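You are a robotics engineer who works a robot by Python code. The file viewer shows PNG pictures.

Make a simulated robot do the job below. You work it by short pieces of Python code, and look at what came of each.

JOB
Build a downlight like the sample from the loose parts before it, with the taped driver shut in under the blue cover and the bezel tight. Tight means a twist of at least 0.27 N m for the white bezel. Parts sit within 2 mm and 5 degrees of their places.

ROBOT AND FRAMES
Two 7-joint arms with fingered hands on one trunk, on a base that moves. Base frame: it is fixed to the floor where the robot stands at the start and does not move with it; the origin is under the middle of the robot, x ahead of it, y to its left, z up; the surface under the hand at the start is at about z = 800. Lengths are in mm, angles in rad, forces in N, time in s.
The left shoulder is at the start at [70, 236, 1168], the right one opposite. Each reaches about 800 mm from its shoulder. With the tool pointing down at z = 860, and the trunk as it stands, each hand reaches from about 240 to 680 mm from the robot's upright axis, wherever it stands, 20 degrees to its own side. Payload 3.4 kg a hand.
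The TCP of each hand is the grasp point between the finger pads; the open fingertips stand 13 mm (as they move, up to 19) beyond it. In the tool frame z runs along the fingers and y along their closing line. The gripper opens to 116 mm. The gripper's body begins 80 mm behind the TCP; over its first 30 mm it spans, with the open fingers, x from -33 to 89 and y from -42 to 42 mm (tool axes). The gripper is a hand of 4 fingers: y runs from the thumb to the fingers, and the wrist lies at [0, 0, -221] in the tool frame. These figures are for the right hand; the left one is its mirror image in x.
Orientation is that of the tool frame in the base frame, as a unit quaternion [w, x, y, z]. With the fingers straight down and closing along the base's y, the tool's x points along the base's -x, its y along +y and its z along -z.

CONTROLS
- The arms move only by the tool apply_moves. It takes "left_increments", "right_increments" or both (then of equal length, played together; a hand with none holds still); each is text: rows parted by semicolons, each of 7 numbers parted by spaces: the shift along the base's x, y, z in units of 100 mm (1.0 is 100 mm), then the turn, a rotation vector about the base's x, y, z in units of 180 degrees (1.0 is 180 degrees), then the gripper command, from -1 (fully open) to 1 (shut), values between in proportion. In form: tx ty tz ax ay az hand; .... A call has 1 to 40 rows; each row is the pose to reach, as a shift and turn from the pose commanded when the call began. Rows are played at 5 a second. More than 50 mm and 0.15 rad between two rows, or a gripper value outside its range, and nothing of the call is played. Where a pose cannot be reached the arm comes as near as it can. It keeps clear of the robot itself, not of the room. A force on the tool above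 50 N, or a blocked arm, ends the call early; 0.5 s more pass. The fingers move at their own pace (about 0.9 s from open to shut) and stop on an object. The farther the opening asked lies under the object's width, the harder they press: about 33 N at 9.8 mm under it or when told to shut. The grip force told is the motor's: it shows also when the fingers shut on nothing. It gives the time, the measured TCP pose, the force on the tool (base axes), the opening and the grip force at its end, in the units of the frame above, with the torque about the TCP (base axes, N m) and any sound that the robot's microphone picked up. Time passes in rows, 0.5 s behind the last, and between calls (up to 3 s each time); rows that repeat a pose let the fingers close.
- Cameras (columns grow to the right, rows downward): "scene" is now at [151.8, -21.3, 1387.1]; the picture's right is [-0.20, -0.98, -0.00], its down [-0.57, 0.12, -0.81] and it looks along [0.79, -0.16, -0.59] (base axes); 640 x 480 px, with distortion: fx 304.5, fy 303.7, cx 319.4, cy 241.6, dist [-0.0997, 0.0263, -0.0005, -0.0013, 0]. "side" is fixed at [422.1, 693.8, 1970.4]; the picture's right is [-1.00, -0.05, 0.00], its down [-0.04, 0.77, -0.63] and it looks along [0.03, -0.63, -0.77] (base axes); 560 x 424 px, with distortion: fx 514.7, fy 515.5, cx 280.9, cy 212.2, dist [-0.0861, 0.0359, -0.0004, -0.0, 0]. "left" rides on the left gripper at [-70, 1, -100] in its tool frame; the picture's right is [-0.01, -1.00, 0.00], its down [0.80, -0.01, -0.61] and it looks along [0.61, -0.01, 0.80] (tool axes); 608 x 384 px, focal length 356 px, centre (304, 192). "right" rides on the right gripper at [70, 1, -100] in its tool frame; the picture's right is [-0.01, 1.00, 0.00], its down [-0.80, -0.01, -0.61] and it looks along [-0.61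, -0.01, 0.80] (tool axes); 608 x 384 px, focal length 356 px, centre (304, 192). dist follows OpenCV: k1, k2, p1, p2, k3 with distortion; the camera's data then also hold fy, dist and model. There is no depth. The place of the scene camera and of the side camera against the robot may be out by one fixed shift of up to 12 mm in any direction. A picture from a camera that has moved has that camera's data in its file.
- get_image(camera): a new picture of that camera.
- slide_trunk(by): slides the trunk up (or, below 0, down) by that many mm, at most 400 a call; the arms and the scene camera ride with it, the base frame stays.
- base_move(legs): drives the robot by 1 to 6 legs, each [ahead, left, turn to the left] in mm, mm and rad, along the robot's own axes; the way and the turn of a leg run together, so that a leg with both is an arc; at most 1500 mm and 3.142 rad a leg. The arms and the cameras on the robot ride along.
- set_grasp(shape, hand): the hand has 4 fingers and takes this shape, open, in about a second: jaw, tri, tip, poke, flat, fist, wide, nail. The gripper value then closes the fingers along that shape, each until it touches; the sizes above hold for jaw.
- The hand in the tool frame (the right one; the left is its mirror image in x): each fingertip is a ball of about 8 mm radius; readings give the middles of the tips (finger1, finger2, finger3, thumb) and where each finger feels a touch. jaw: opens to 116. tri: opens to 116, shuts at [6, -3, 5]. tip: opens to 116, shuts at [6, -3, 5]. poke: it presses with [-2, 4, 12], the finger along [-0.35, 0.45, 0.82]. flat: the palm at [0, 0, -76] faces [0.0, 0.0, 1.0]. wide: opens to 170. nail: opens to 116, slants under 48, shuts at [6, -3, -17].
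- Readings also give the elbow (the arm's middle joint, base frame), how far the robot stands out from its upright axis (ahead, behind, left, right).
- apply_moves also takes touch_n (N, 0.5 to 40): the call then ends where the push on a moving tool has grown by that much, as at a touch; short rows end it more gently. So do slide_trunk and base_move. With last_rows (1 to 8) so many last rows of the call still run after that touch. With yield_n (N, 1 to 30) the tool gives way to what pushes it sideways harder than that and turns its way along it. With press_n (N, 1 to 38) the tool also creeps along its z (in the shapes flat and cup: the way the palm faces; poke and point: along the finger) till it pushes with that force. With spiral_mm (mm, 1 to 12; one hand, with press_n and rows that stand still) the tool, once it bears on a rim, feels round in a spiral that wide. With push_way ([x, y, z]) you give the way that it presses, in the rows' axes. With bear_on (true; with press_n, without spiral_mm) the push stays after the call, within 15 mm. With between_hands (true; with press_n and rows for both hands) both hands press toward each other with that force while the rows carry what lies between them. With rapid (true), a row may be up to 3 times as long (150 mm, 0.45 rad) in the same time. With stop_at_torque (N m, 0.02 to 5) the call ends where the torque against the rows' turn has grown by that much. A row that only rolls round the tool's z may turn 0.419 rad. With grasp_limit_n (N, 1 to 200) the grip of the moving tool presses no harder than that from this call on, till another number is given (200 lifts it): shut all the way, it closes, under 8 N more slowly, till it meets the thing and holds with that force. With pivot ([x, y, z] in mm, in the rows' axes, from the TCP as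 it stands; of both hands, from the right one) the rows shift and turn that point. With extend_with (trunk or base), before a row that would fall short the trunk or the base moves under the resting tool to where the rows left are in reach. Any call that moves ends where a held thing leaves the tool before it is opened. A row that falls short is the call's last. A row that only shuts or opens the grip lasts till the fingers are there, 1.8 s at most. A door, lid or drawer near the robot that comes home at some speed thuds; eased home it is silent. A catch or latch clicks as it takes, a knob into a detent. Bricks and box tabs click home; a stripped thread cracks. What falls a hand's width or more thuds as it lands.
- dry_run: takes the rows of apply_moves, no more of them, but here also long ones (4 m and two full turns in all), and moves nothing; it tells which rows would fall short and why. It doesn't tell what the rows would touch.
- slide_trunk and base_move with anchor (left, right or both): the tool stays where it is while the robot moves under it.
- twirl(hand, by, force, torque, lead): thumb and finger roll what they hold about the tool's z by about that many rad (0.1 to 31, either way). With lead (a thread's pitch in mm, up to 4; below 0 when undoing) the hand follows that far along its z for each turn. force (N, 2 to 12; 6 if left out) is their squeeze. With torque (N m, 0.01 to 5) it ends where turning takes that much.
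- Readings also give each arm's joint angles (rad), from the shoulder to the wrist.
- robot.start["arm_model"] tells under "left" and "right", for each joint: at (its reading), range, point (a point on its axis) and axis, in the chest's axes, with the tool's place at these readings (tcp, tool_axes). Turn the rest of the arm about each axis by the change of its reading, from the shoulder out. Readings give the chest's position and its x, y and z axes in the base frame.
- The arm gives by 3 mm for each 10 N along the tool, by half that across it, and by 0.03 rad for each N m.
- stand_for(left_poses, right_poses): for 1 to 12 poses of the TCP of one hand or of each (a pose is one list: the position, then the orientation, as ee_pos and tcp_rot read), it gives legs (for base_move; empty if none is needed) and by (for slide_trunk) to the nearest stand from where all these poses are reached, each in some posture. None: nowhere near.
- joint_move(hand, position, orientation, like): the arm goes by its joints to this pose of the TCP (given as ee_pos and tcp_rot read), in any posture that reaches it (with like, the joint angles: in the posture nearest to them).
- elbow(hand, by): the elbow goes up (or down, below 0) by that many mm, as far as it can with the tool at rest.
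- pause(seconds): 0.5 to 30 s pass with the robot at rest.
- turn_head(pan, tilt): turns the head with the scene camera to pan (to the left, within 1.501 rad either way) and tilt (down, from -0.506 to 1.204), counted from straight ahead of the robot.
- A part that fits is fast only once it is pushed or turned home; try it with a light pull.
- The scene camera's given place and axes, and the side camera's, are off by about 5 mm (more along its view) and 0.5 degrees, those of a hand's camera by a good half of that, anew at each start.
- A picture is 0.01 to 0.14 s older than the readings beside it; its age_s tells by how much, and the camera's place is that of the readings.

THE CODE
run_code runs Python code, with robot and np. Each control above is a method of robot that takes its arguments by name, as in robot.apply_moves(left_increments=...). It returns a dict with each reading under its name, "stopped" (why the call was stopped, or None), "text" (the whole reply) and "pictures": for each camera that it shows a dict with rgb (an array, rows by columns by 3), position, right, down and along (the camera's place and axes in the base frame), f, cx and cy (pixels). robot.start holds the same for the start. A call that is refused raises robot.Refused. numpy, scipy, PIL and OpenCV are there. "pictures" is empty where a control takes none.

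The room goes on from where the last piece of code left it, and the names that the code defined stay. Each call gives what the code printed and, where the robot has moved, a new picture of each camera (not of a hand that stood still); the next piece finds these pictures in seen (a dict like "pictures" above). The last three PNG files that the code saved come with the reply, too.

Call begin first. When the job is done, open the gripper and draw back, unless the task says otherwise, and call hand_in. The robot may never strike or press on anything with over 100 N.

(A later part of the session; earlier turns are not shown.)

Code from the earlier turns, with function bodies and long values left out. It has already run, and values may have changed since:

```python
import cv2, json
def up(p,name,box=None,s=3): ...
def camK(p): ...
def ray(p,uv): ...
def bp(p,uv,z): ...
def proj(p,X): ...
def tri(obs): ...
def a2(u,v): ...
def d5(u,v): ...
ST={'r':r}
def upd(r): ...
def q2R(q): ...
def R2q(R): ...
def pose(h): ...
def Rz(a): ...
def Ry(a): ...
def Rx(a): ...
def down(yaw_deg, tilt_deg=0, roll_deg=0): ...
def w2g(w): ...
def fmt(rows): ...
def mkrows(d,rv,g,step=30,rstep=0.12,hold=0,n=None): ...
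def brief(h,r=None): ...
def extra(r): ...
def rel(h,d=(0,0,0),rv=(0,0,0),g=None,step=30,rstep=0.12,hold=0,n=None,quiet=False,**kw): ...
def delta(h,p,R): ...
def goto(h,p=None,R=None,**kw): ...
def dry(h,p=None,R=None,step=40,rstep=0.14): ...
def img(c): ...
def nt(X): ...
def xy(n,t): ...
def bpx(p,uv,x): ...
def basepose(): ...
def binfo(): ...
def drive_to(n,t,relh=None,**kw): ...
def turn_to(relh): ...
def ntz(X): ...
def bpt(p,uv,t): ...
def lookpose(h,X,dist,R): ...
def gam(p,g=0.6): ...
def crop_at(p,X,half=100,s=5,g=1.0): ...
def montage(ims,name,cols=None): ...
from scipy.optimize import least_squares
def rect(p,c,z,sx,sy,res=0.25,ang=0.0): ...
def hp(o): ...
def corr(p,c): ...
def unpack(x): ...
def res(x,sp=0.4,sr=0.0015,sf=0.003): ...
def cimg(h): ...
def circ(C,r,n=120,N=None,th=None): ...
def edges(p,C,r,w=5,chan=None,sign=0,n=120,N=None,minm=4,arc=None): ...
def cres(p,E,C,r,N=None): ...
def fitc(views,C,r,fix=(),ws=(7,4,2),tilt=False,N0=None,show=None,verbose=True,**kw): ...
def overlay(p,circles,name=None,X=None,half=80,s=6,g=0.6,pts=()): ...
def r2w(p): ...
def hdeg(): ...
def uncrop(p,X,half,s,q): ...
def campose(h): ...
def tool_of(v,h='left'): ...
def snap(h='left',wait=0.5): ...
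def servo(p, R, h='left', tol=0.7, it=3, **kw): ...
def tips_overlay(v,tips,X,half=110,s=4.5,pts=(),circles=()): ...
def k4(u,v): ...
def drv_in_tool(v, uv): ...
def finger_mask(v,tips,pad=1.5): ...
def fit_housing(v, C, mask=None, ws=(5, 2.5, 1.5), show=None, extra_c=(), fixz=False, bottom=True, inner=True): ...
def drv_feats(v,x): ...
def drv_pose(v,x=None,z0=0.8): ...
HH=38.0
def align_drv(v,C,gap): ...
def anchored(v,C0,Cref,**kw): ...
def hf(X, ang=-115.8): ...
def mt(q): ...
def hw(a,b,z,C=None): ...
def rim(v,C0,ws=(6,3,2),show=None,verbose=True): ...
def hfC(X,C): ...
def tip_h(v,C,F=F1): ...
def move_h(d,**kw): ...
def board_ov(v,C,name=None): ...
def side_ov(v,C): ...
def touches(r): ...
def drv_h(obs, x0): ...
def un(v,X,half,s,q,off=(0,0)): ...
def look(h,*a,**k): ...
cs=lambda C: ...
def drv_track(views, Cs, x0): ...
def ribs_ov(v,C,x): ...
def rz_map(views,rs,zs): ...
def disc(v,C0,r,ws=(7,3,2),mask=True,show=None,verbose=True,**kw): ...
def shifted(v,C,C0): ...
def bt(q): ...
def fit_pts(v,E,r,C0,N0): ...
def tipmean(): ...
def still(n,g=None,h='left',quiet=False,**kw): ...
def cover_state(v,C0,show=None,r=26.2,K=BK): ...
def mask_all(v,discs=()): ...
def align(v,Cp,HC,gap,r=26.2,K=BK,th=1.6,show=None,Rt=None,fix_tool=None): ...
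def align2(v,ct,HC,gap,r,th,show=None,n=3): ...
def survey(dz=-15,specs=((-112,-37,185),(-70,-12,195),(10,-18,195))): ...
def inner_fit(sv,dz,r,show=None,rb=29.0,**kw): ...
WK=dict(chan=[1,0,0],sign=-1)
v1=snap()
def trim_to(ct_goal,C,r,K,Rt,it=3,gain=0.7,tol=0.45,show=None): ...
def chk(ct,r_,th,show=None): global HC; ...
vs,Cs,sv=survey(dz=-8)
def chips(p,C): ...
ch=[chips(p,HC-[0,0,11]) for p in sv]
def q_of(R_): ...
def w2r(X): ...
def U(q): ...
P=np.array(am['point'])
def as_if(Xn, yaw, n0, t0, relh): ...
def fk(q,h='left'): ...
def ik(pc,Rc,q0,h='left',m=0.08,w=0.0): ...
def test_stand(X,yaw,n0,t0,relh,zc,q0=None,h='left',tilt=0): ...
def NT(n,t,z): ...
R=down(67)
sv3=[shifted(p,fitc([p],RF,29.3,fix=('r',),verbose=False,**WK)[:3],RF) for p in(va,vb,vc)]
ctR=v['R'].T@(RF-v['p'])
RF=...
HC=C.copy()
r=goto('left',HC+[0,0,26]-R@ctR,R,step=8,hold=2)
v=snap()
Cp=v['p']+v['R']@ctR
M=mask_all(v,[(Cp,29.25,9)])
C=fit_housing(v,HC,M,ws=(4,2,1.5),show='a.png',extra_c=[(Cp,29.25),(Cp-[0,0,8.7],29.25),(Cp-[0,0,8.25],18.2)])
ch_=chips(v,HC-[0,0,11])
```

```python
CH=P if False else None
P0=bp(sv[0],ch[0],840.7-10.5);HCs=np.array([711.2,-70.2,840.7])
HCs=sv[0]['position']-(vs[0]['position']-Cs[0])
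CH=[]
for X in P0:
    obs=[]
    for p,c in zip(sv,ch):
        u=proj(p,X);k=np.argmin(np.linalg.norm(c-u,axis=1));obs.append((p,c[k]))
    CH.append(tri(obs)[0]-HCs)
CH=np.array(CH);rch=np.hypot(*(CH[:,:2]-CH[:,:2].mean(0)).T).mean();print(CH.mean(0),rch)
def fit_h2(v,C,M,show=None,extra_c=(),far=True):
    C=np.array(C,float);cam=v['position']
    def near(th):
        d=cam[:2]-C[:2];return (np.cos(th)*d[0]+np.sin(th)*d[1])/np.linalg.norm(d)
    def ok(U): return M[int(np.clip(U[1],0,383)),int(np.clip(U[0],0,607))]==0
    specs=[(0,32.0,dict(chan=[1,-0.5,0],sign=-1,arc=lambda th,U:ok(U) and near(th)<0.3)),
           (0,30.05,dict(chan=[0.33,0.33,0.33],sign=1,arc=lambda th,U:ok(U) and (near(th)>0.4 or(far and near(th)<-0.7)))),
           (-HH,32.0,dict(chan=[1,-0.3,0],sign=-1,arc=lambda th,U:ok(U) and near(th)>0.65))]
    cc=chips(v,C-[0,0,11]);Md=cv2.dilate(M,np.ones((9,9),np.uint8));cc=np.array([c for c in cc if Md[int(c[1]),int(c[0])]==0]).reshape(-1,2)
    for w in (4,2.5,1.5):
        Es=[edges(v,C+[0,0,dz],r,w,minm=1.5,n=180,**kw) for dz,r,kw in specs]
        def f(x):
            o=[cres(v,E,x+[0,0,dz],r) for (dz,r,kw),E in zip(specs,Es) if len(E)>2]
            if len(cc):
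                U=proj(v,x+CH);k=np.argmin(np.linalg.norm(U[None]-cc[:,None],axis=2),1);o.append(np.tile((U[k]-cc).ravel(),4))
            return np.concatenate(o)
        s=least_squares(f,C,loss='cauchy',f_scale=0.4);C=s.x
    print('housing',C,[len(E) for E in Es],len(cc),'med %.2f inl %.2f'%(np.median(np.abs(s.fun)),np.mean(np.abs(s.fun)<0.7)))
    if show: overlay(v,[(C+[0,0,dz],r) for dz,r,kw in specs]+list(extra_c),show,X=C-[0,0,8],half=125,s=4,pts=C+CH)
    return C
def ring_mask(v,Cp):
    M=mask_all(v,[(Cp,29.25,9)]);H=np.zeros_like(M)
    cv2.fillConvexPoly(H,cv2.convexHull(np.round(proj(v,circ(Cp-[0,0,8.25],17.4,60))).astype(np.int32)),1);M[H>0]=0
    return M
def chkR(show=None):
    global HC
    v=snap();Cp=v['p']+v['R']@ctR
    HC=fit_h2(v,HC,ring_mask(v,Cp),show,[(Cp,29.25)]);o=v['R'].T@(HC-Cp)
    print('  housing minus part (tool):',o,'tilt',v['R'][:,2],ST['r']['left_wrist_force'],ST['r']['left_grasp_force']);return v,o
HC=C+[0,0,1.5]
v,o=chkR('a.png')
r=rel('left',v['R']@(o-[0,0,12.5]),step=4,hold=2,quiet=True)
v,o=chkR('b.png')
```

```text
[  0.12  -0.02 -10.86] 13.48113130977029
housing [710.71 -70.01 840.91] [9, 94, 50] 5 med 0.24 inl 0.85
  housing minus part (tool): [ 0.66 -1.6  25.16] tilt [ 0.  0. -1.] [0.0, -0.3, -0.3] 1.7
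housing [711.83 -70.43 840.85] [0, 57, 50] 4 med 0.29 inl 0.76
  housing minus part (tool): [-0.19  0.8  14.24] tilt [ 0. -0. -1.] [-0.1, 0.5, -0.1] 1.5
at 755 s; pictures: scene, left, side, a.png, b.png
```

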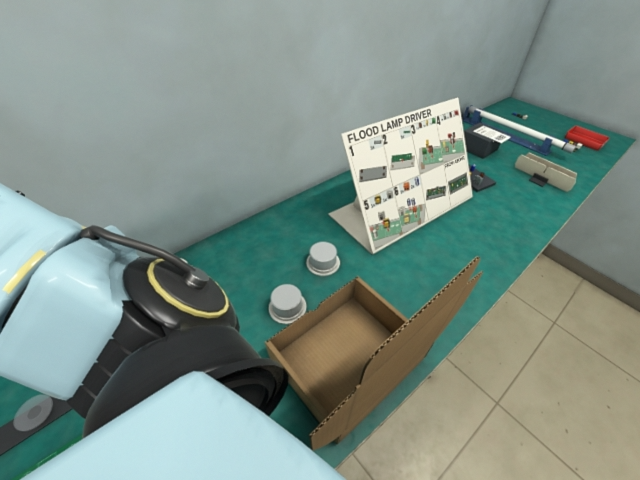

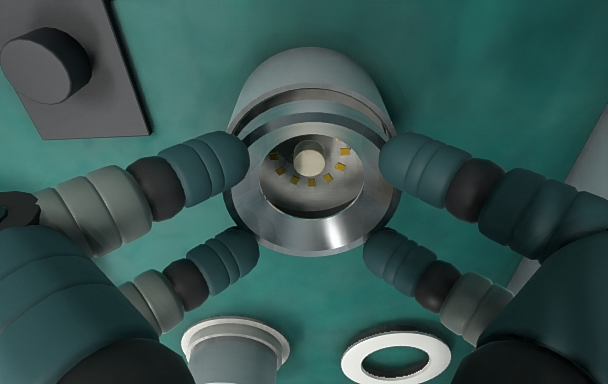

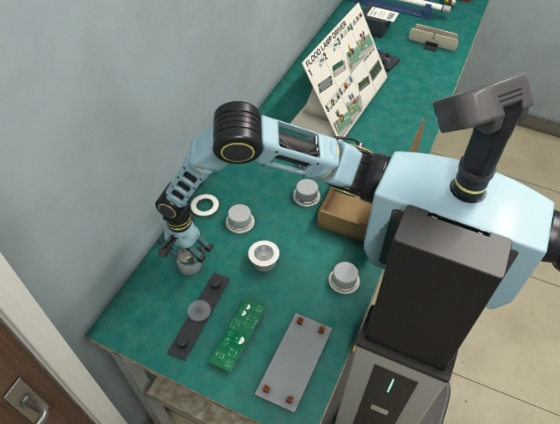

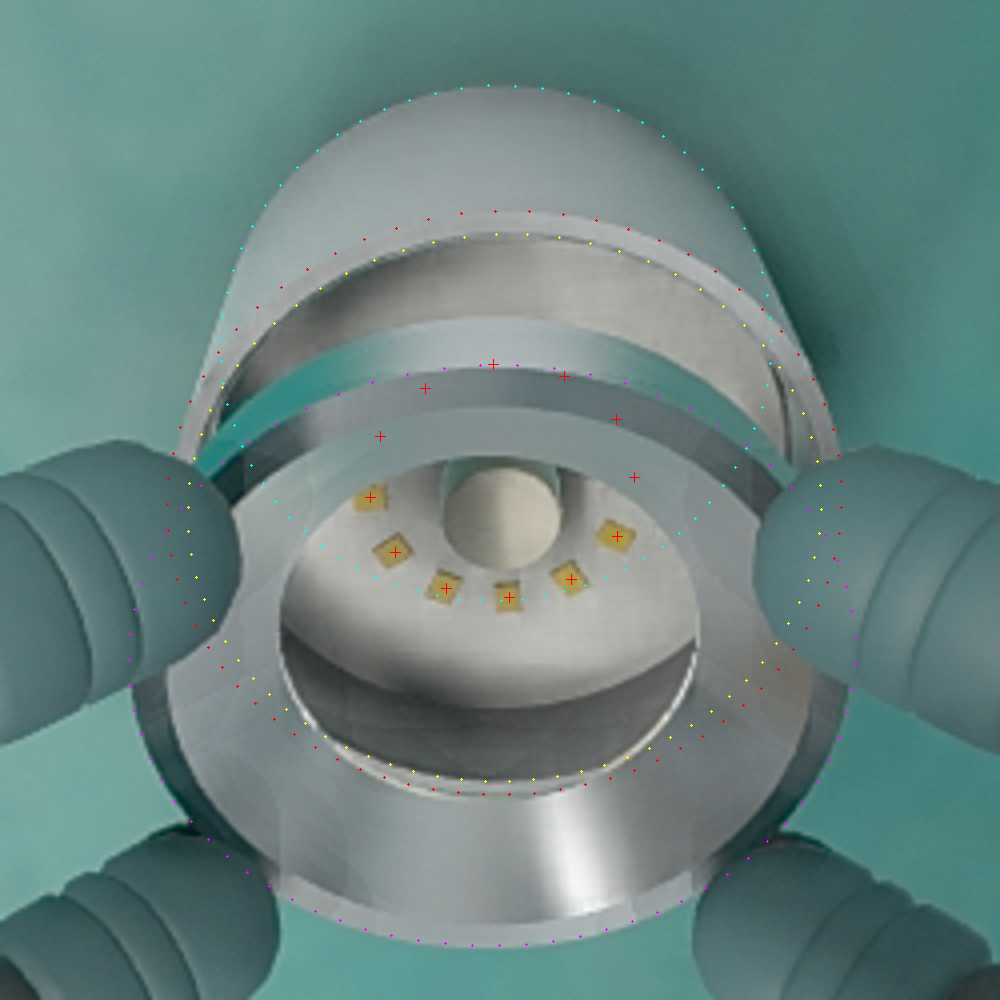

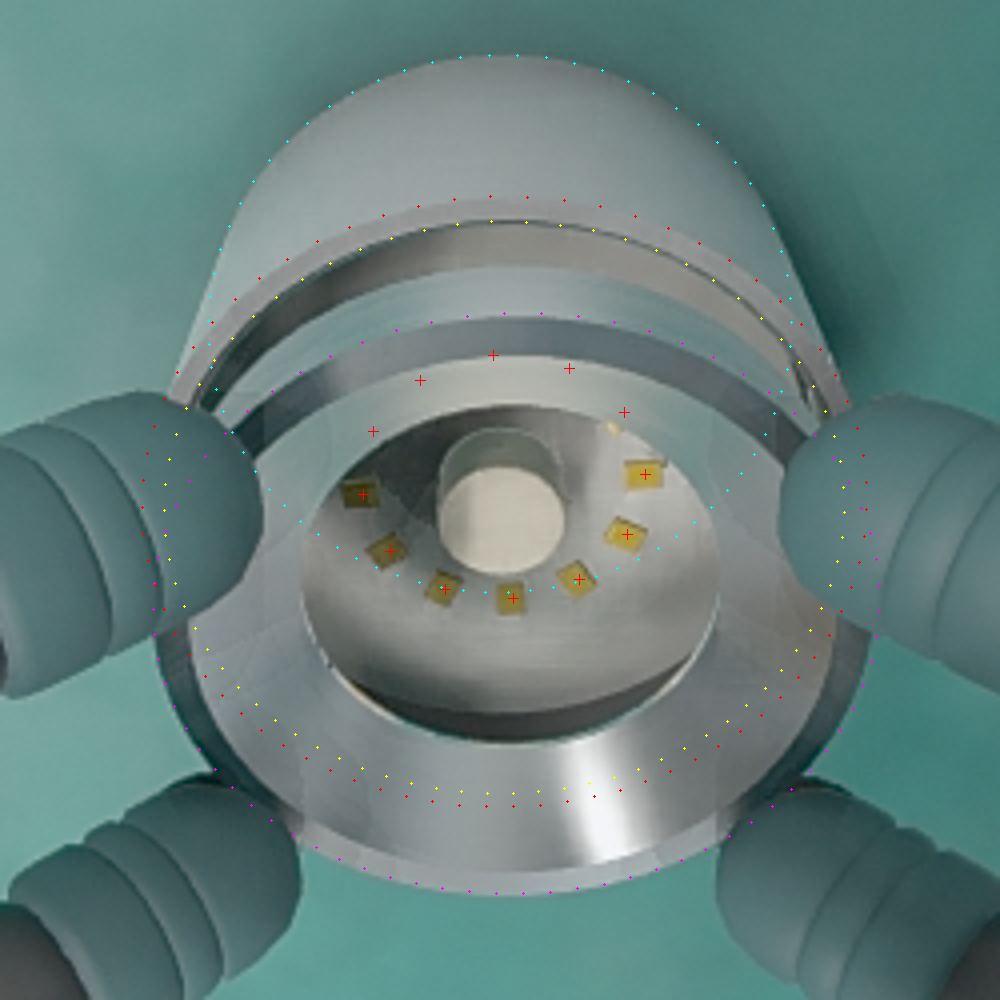

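```python
def fit_refl(v,ct):
    C=v['p']+v['R']@ct;M=finger_mask(v,ST['r']['left_fingertips'])
    ok=lambda th,U:M[int(np.clip(U[1],0,383)),int(np.clip(U[0],0,607))]==0
    sp=[(0,29.25),(0,RI),(-8.25,18.2)]
    for w in(2.5,1.5):
        Es=[edges(v,C+[0,0,dz],r_,w,minm=3,arc=ok) for dz,r_ in sp]
        s=least_squares(lambda x:np.concatenate([cres(v,E,x+[0,0,dz],r_) for (dz,r_),E in zip(sp,Es)]),C,loss='cauchy',f_scale=0.3);C=s.x
    ct=v['R'].T@(C-v['p']);print('  refl in tool',ct,[len(E) for E in Es],'med %.2f'%np.median(np.abs(s.fun)));return ct
RI=fitc(sv3,np.array([512.92,-536.98,809.17]),26.1,ws=(2.5,1.5),minm=2)[3]
ctR=fit_refl(v,ctR)
v,o=chkR()
r=rel('left',v['R']@((o-[0,0,10.8])*[0.6,0.6,1]),step=2,hold=2,quiet=True)
v,o=chkR()
for i in range(4):
    if np.hypot(*o[:2])<0.3: break
    r=rel('left',v['R']@((o-[0,0,10.5])*0.5),n=1,hold=2,quiet=True);v,o=chkR()
ctR=fit_refl(v,ctR);v,o=chkR('a.png')
```

```text
C [ 512.94 -536.94  809.26] r 26.14  n [119, 120, 119] med 0.08 inl 0.99
  refl in tool [-0.27  0.07 -8.21] [70, 84, 118] med 0.31
housing [711.83 -70.7  839.84] [0, 59, 50] 3 med 0.24 inl 0.75
  housing minus part (tool): [-0.29  0.41 15.15] tilt [ 0. -0. -1.] [-0.4, -1.0, 0.0] 1.1
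housing [711.84 -69.98 841.14] [0, 49, 50] 5 med 0.28 inl 0.85
  housing minus part (tool): [-0.66  0.63  9.12] tilt [ 0.  0. -1.] [0.3, 0.2, -0.7] 1.1
housing [711.81 -70.08 840.91] [0, 42, 50] 5 med 0.29 inl 0.86
  housing minus part (tool): [-0.06  0.54  9.84] tilt [ 0.  0. -1.] [-0.6, 0.2, -1.2] 0.8
housing [711.77 -70.06 840.95] [0, 42, 50] 5 med 0.30 inl 0.89
  housing minus part (tool): [-0.07  0.58  9.8 ] tilt [ 0.  0. -1.] [0.0, -0.5, -0.2] 0.9
housing [712.34 -69.45 841.14] [0, 54, 49] 5 med 0.29 inl 0.83
  housing minus part (tool): [-0.35 -0.17 10.22] tilt [ 0.  0. -1.] [-0.9, 0.8, -0.8] 1.5
housing [712.33 -69.41 841.07] [0, 55, 49] 5 med 0.31 inl 0.81
  housing minus part (tool): [-0.39 -0.16 10.19] tilt [ 0.  0. -1.] [1.5, 0.3, 0.1] 2.2
  refl in tool [-0.5  -0.08 -8.86] [67, 77, 116] med 0.43
housing [712.32 -69.41 841.18] [0, 53, 49] 5 med 0.31 inl 0.83
  housing minus part (tool): [-0.16  0.   10.84] tilt [ 0.  0. -1.] [-0.7, 1.0, 0.3] 2.6
at 763 s; pictures: scene, left, side, a.png
```

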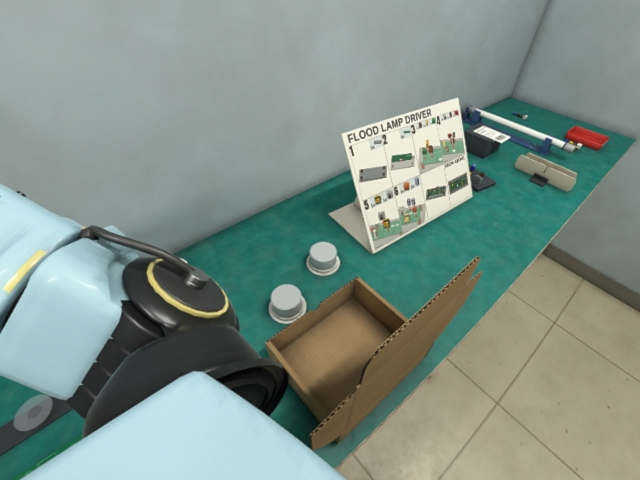

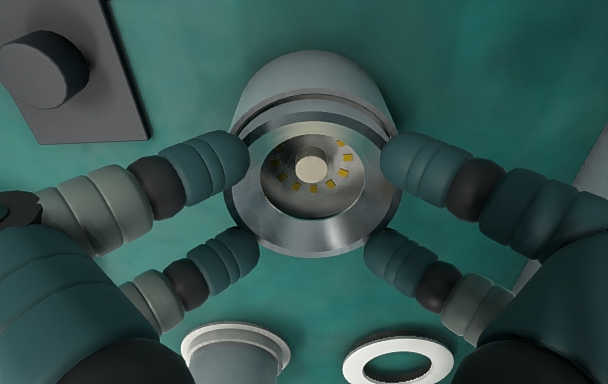

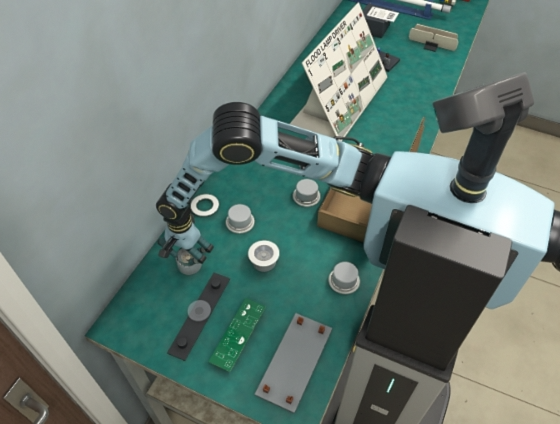

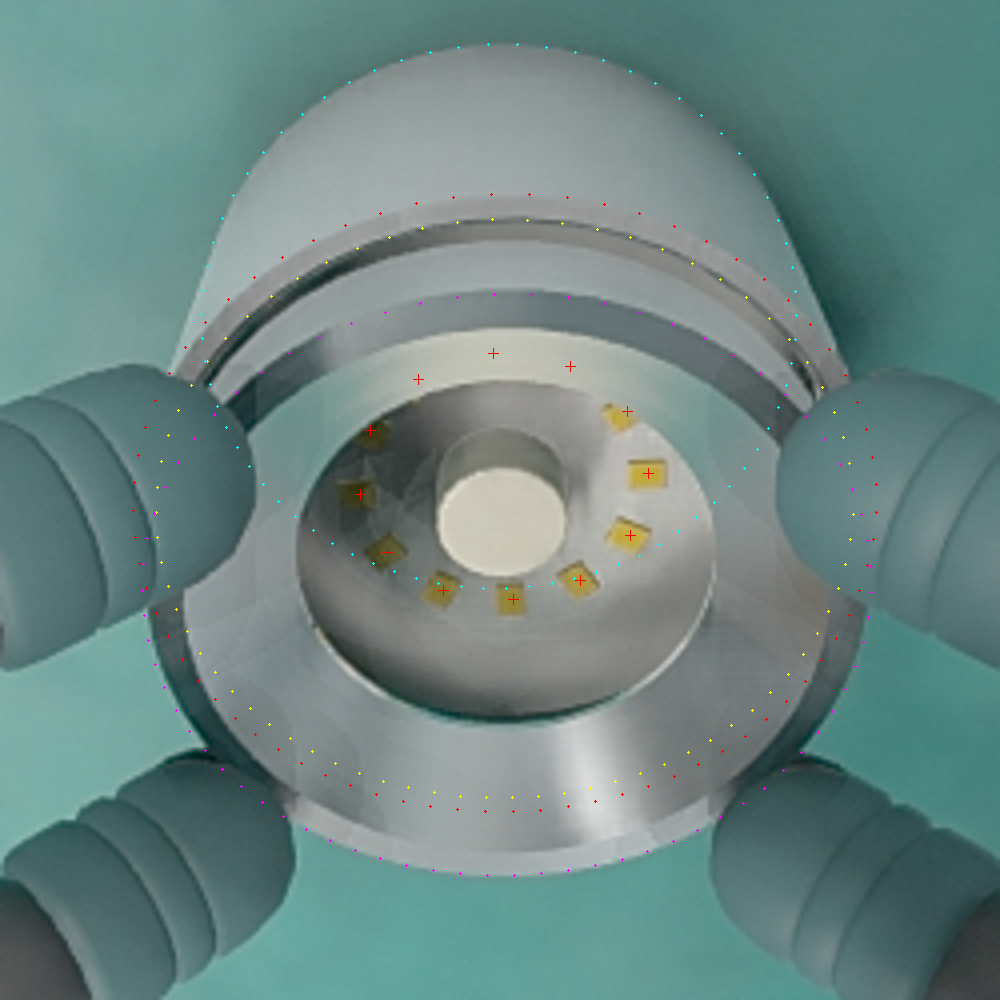

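```python
r=rel('left',(0,0,-10),step=0.7,touch_n=2.0)
v,o=chkR('a.png')
```

```text
left pos [711.8 -71.  840.3] yaw 67.2 z [-0.001, -0.003, -1.0] F [0.1, 0.0, -0.2] T [0.0, -0.03, 0.0] w 39.9 gf 2.7 elb [546.3, -26.6, 1316.1] q [0.691, 2.443, -2.21, 1.761, -0.466, 0.504, -0.075] stop stopped in row 6 (left hand): the force on the tool changed by as much as was asked; the commanded pose now lies on the row's line, as far along as the tool got
  > left_touch: [[-15.4, 25.4, -7.3], [13.8, 24.1, -6.8], [13.7, -24.8, -6.8], [-13.2, -25.4, -6.7]]
  > left joints allow a turn about the tool's z of: [3.142, -4.189]
  > stopped in row 6 (left hand): the force on the tool changed by as much as was asked; the commanded pose now lies on the row's line, as far along as the tool got
housing [711.64 -69.75 840.2 ] [0, 9, 49] 5 med 0.19 inl 0.91
  housing minus part (tool): [ 0.19 -0.44  8.97] tilt [ 0. -0. -1.] [-0.3, 0.4, 0.2] 3.1
at 765 s; pictures: scene, side, a.png
```

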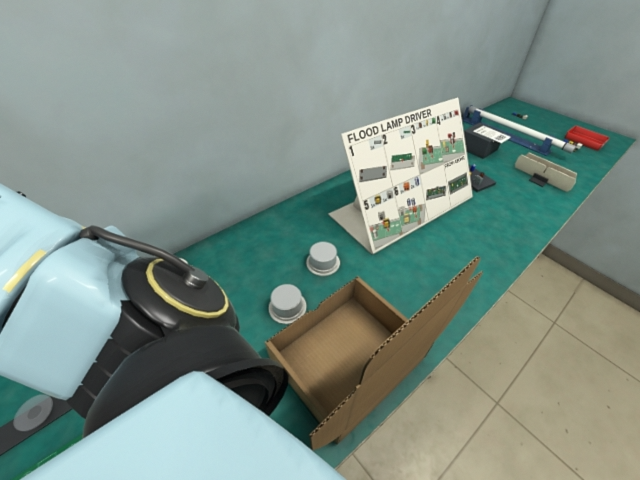

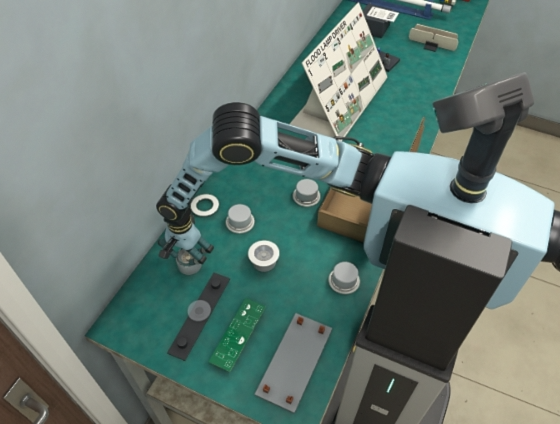

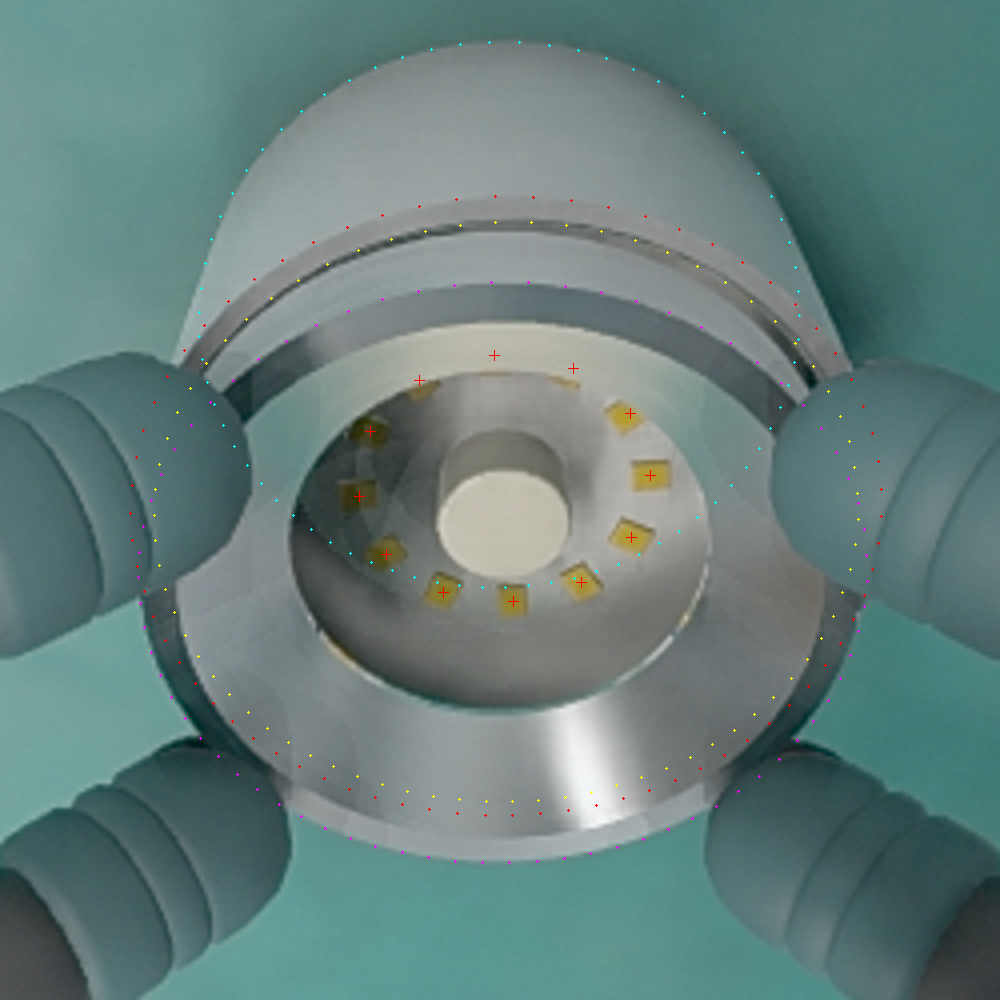

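```python
r=rel('left',v['R']@np.array([0.1,-0.5,-0.3]),n=1,hold=2,quiet=True)
v,o=chkR()
r=rel('left',(0,0,-8),step=0.5,touch_n=2.0)
v,o=chkR('a.png')
```

```text
housing [710.99 -69.9  841.39] [0, 10, 49] 5 med 0.20 inl 1.00
  housing minus part (tool): [-0.01  0.19  8.28] tilt [ 0. -0. -1.] [0.2, 0.1, 0.5] 2.9
left pos [712.4 -69.1 832.7] yaw 67.2 z [0.0, 0.0, -1.0] F [-0.4, 0.5, 0.5] T [0.04, 0.03, 0.0] w 39.6 gf 2.1 elb [548.9, -26.5, 1311.1] q [0.707, 2.426, -2.225, 1.749, -0.464, 0.494, -0.077] stop None
  > left_touch: [[-14.0, 25.0, -6.3], [14.0, 24.2, -7.8], [13.7, -25.3, -8.3], [-14.1, -24.9, -5.8]]
  > left joints allow a turn about the tool's z of: [3.142, -4.189]
housing [711.78 -70.43 839.94] [25, 0, 50] 8 med 0.22 inl 0.92
  housing minus part (tool): [0.21 0.7  1.86] tilt [ 0.  0. -1.] [-0.2, 0.2, 1.8] 2.1
at 770 s; pictures: scene, left, side, a.png
```

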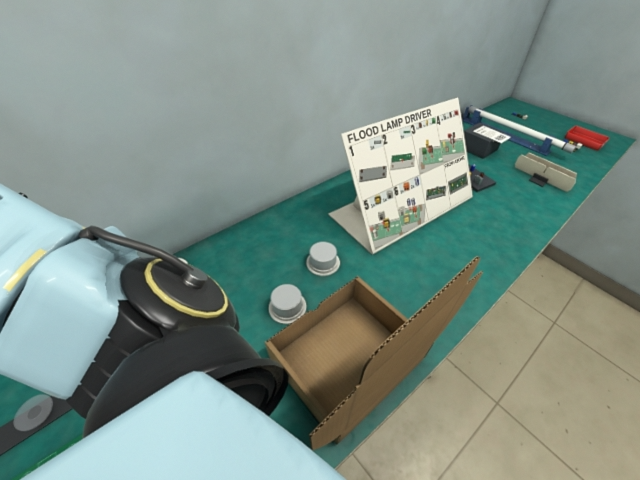

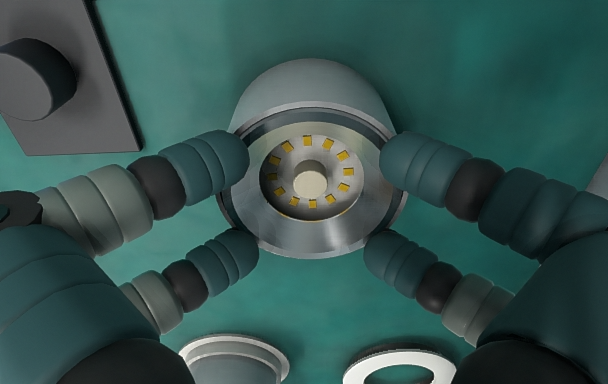

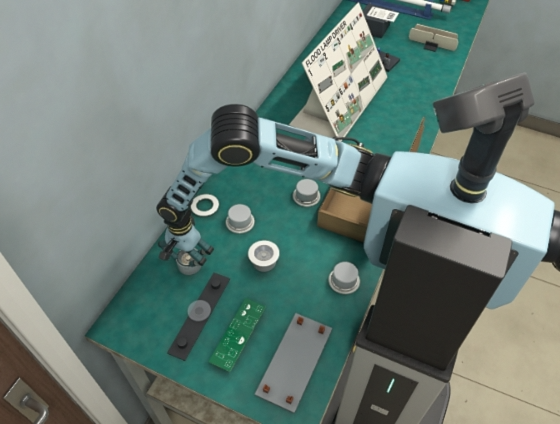

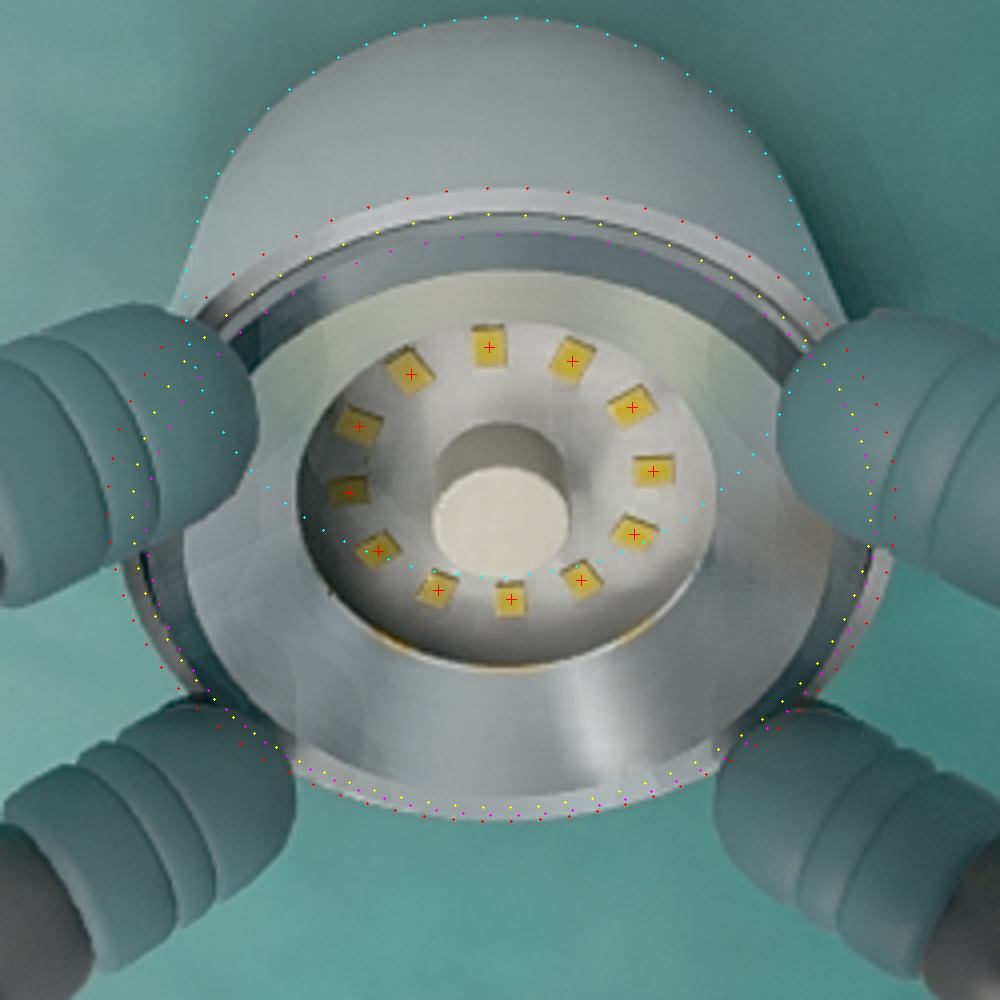

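```python
r=still(4,g=w2g(45),grasp_limit_n=200)
v=snap();up(v,'a.png',box=(170,30,450,290),s=4)
r=rel('left',(0,0,12),step=2,quiet=True)
r=rel('left',(0,0,40),step=15,quiet=True)
still(3,g=-1,quiet=True)
HC[2]=840.8
```

```text
left pos [711.9 -70.  835. ] yaw 67.2 z [0.0, 0.0, -1.0] F [-0.7, 0.3, 3.8] T [0.08, 0.02, -0.04] w 44.0 gf 0.0 elb [549.5, -32.6, 1314.1] q [0.705, 2.428, -2.222, 1.749, -0.464, 0.496, -0.075] stop None
  > left_mean force: [0.09, 0.3, 2.66]
  > left_touch: [[-16.0, 25.6, -5.6], -, -, [-14.3, -26.2, -5.9]]
  > right_mean force: [0.07, -0.23, -0.08]
  > left joints allow a turn about the tool's z of: [3.142, -4.189]
at 777 s; pictures: scene, left, side, a.png
```

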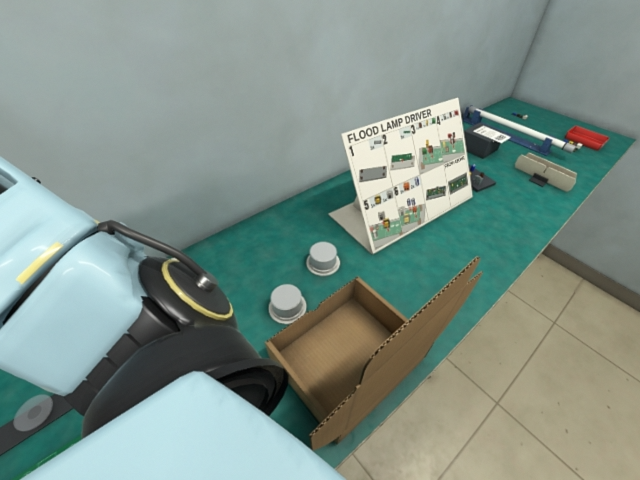

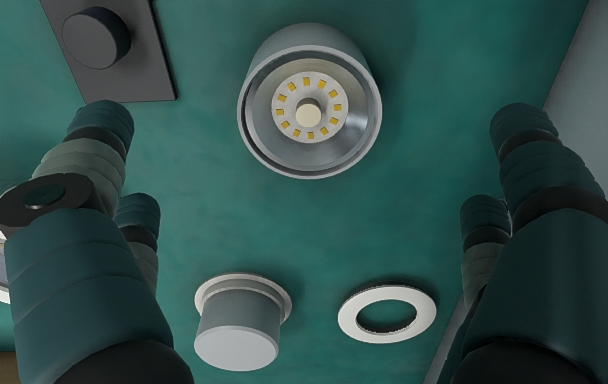

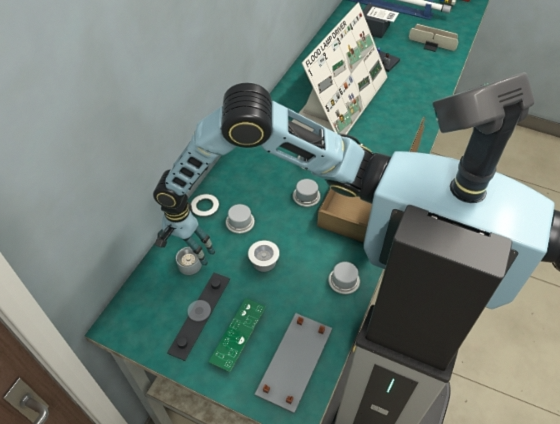

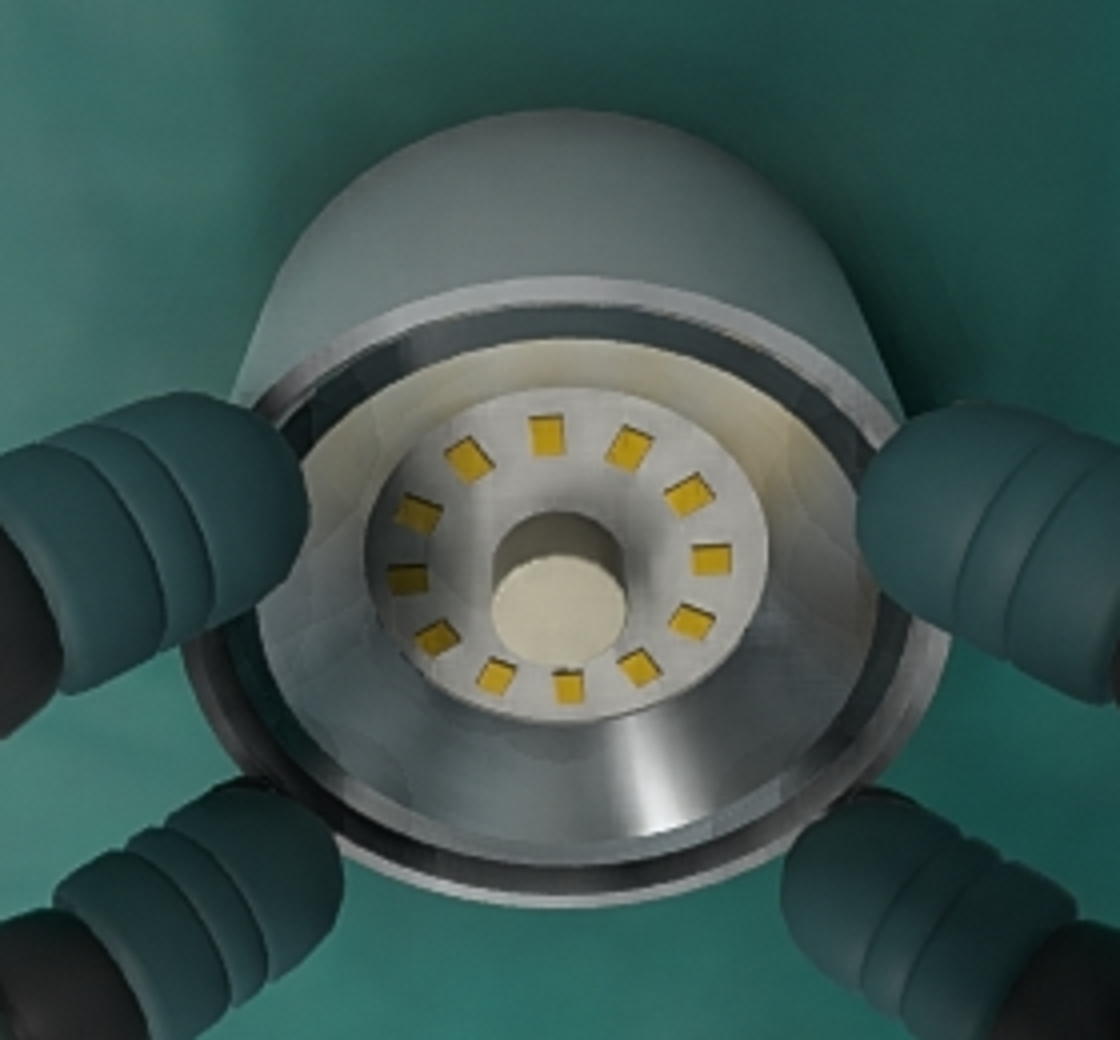

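```python
vs=[snap()]
for yaw in(150,235):
    p,R_=pose('left');cur=np.degrees(np.arctan2(-R_[0,1],R_[1,1]))%360
    r=rel('left',(0,0,0),(0,0,np.radians(yaw-cur)),rstep=0.2,hold=1,quiet=True);vs.append(snap())
Cs=[rim(v,HC) for v in vs];HC[:2]=np.mean(Cs,0)[:2]
svr=[shifted(v,C,HC) for v,C in zip(vs,Cs)]
x=fitc(svr,HC-[0,0,2.6],RI,fix=('r',),ws=(2.5,2,1.5),tilt=True,minm=2);print('top inner edge',x[:3]-HC,np.degrees(x[4:]))
x2=fitc(svr,HC-[0,0,10.8],18.2,fix=('r',),ws=(2.5,2,1.5),tilt=True,minm=2);print('hole',x2[:3]-HC,np.degrees(x2[4:]))
montage([overlay(p,[(x[:3],RI),(x2[:3],18.2)],X=HC-[0,0,5],half=90,s=3.6,g=0.7) for p in svr],'m.png',3)
```

```text
C [712.13 -69.17 840.88] r 32.00  n [120] med 0.07 inl 0.98
C [710.47 -69.35 839.81] r 32.00  n [120] med 0.07 inl 0.97
C [711.1  -70.29 840.05] r 32.00  n [120] med 0.06 inl 0.99
C [711.67 -69.64 837.93] r 26.14 ('N', [0.012, -0.007]) n [116, 114, 119] med 0.19 inl 0.88
top inner edge [ 0.43 -0.04 -2.87] [ 0.71 -0.4 ]
C [711.79 -69.73 829.15] r 18.20 ('N', [0.039, -0.018]) n [120, 120, 120] med 0.24 inl 0.80
hole [  0.56  -0.12 -11.65] [ 2.26 -1.05]
at 783 s; pictures: scene, left, side, m.png
```

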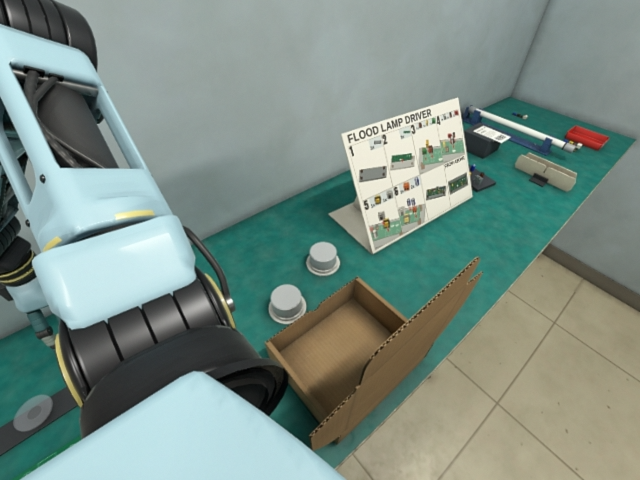

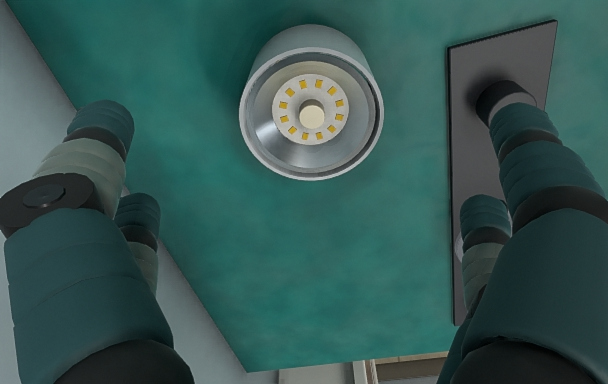

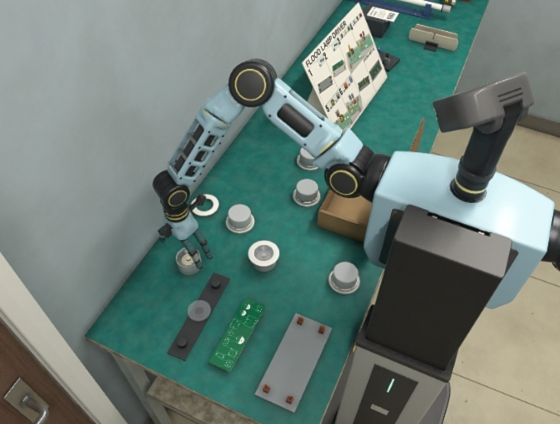

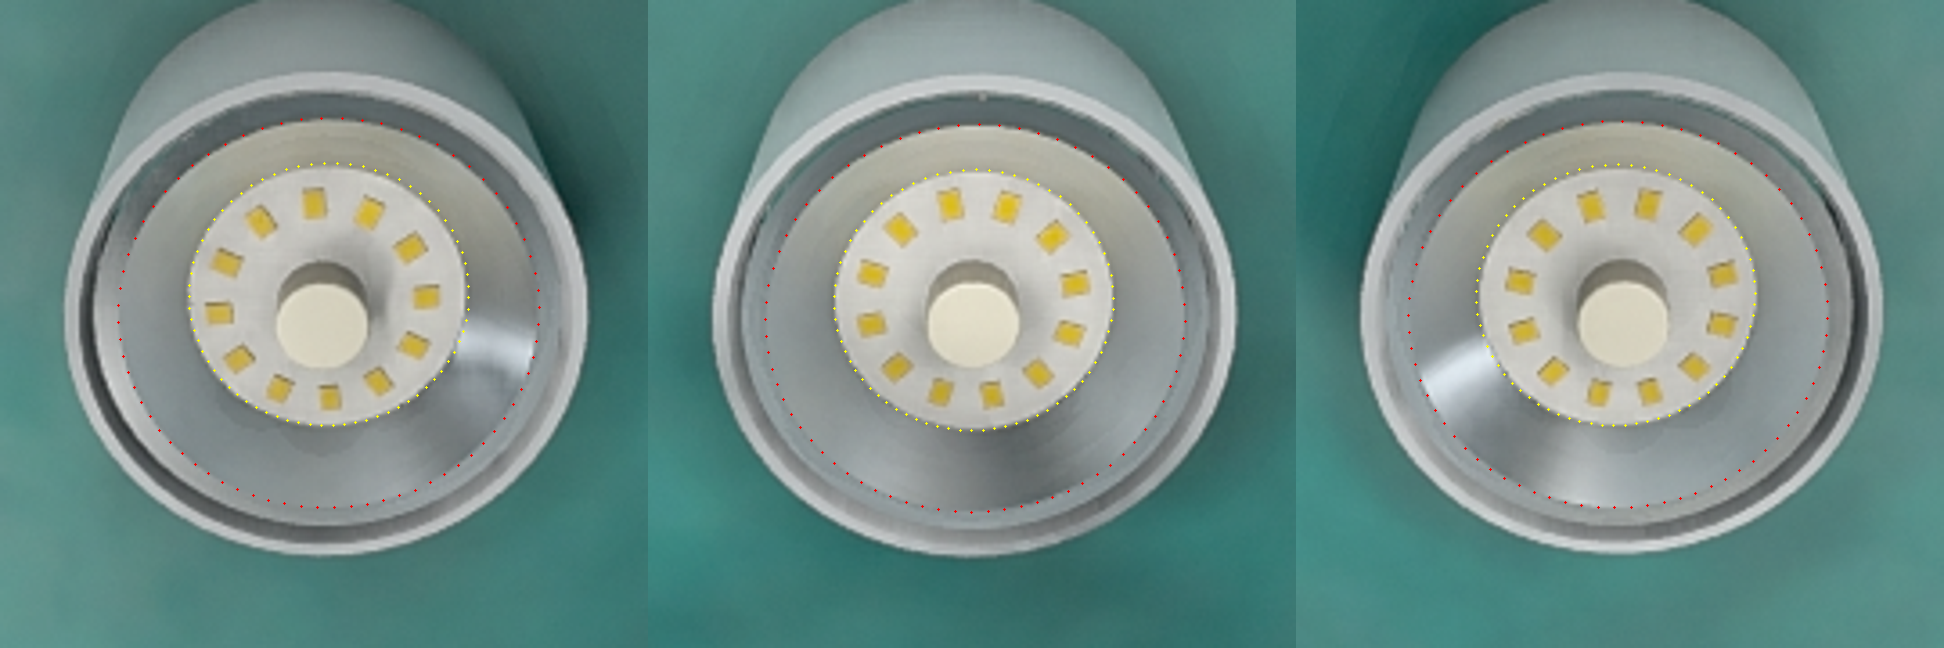

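```python
def yaw_now(h='left'):
    R_=pose(h)[1];return np.degrees(np.arctan2(-R_[0,1],R_[1,1]))
r=rel('left',(0,0,20),(0,0,np.radians(157.6-235)),rstep=0.2,quiet=True)
R=down(157.6)
dry('left',NT(700,20,900),R)
r=goto('left',NT(700,20,900),R,step=20)
v1=snap();up(v1,'a.png',s=2.5)
```

```text
Traceback (most recent call last):
  File "code128", line 3, in <module>
    r=rel('left',(0,0,20),(0,0,np.radians(157.6-235)),rstep=0.2,quiet=True)
  File "code7", line 40, in rel
    r=upd(robot.apply_moves(**{h+'_increments':fmt(rows)},**kw))
          ~~~~~~~~~~~~~~~~~^^^^^^^^^^^^^^^^^^^^^^^^^^^^^^^^^^^^
Refused: row 1 steps farther than a row can; nothing moved
at 783 s; pictures: scene, side
```

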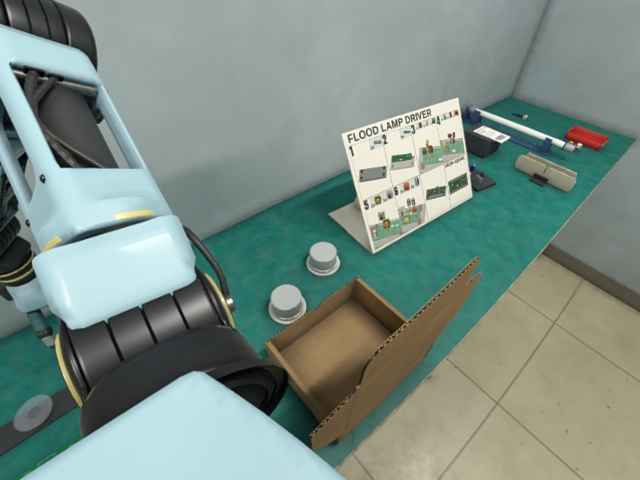

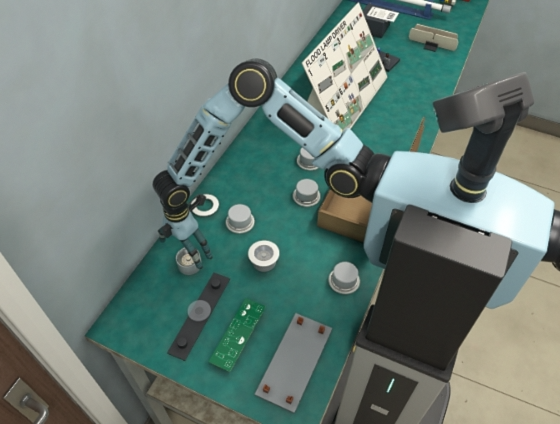

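```python
r=rel('left',(0,0,20),(0,0,np.radians(157.6-235)),quiet=True)
R=down(157.6)
dry('left',NT(700,20,900),R)
r=goto('left',NT(700,20,900),R,step=20)
v1=snap();up(v1,'a.png',s=2.5)
```

```text
every row is in reach
left fingertips at the last pose, as now bent (base frame): [[612.0, -303.0, 896.0], [647.0, -318.0, 896.0], [698.0, -196.0, 895.0], [663.0, -181.0, 895.0]]
left pos [ 655.6 -251.1  899.6] yaw 157.5 z [0.002, -0.0, -1.0] F [-0.6, -0.2, -1.1] T [0.0, -0.01, 0.01] w 115.4 gf 0.1 elb [470.3, -211.8, 1360.3] q [-0.309, 2.459, -1.447, 1.897, 0.435, 0.579, 1.302] stop None
  > left joints allow a turn about the tool's z of: [5.411, -2.094]
at 789 s; pictures: scene, left, side, a.png
```

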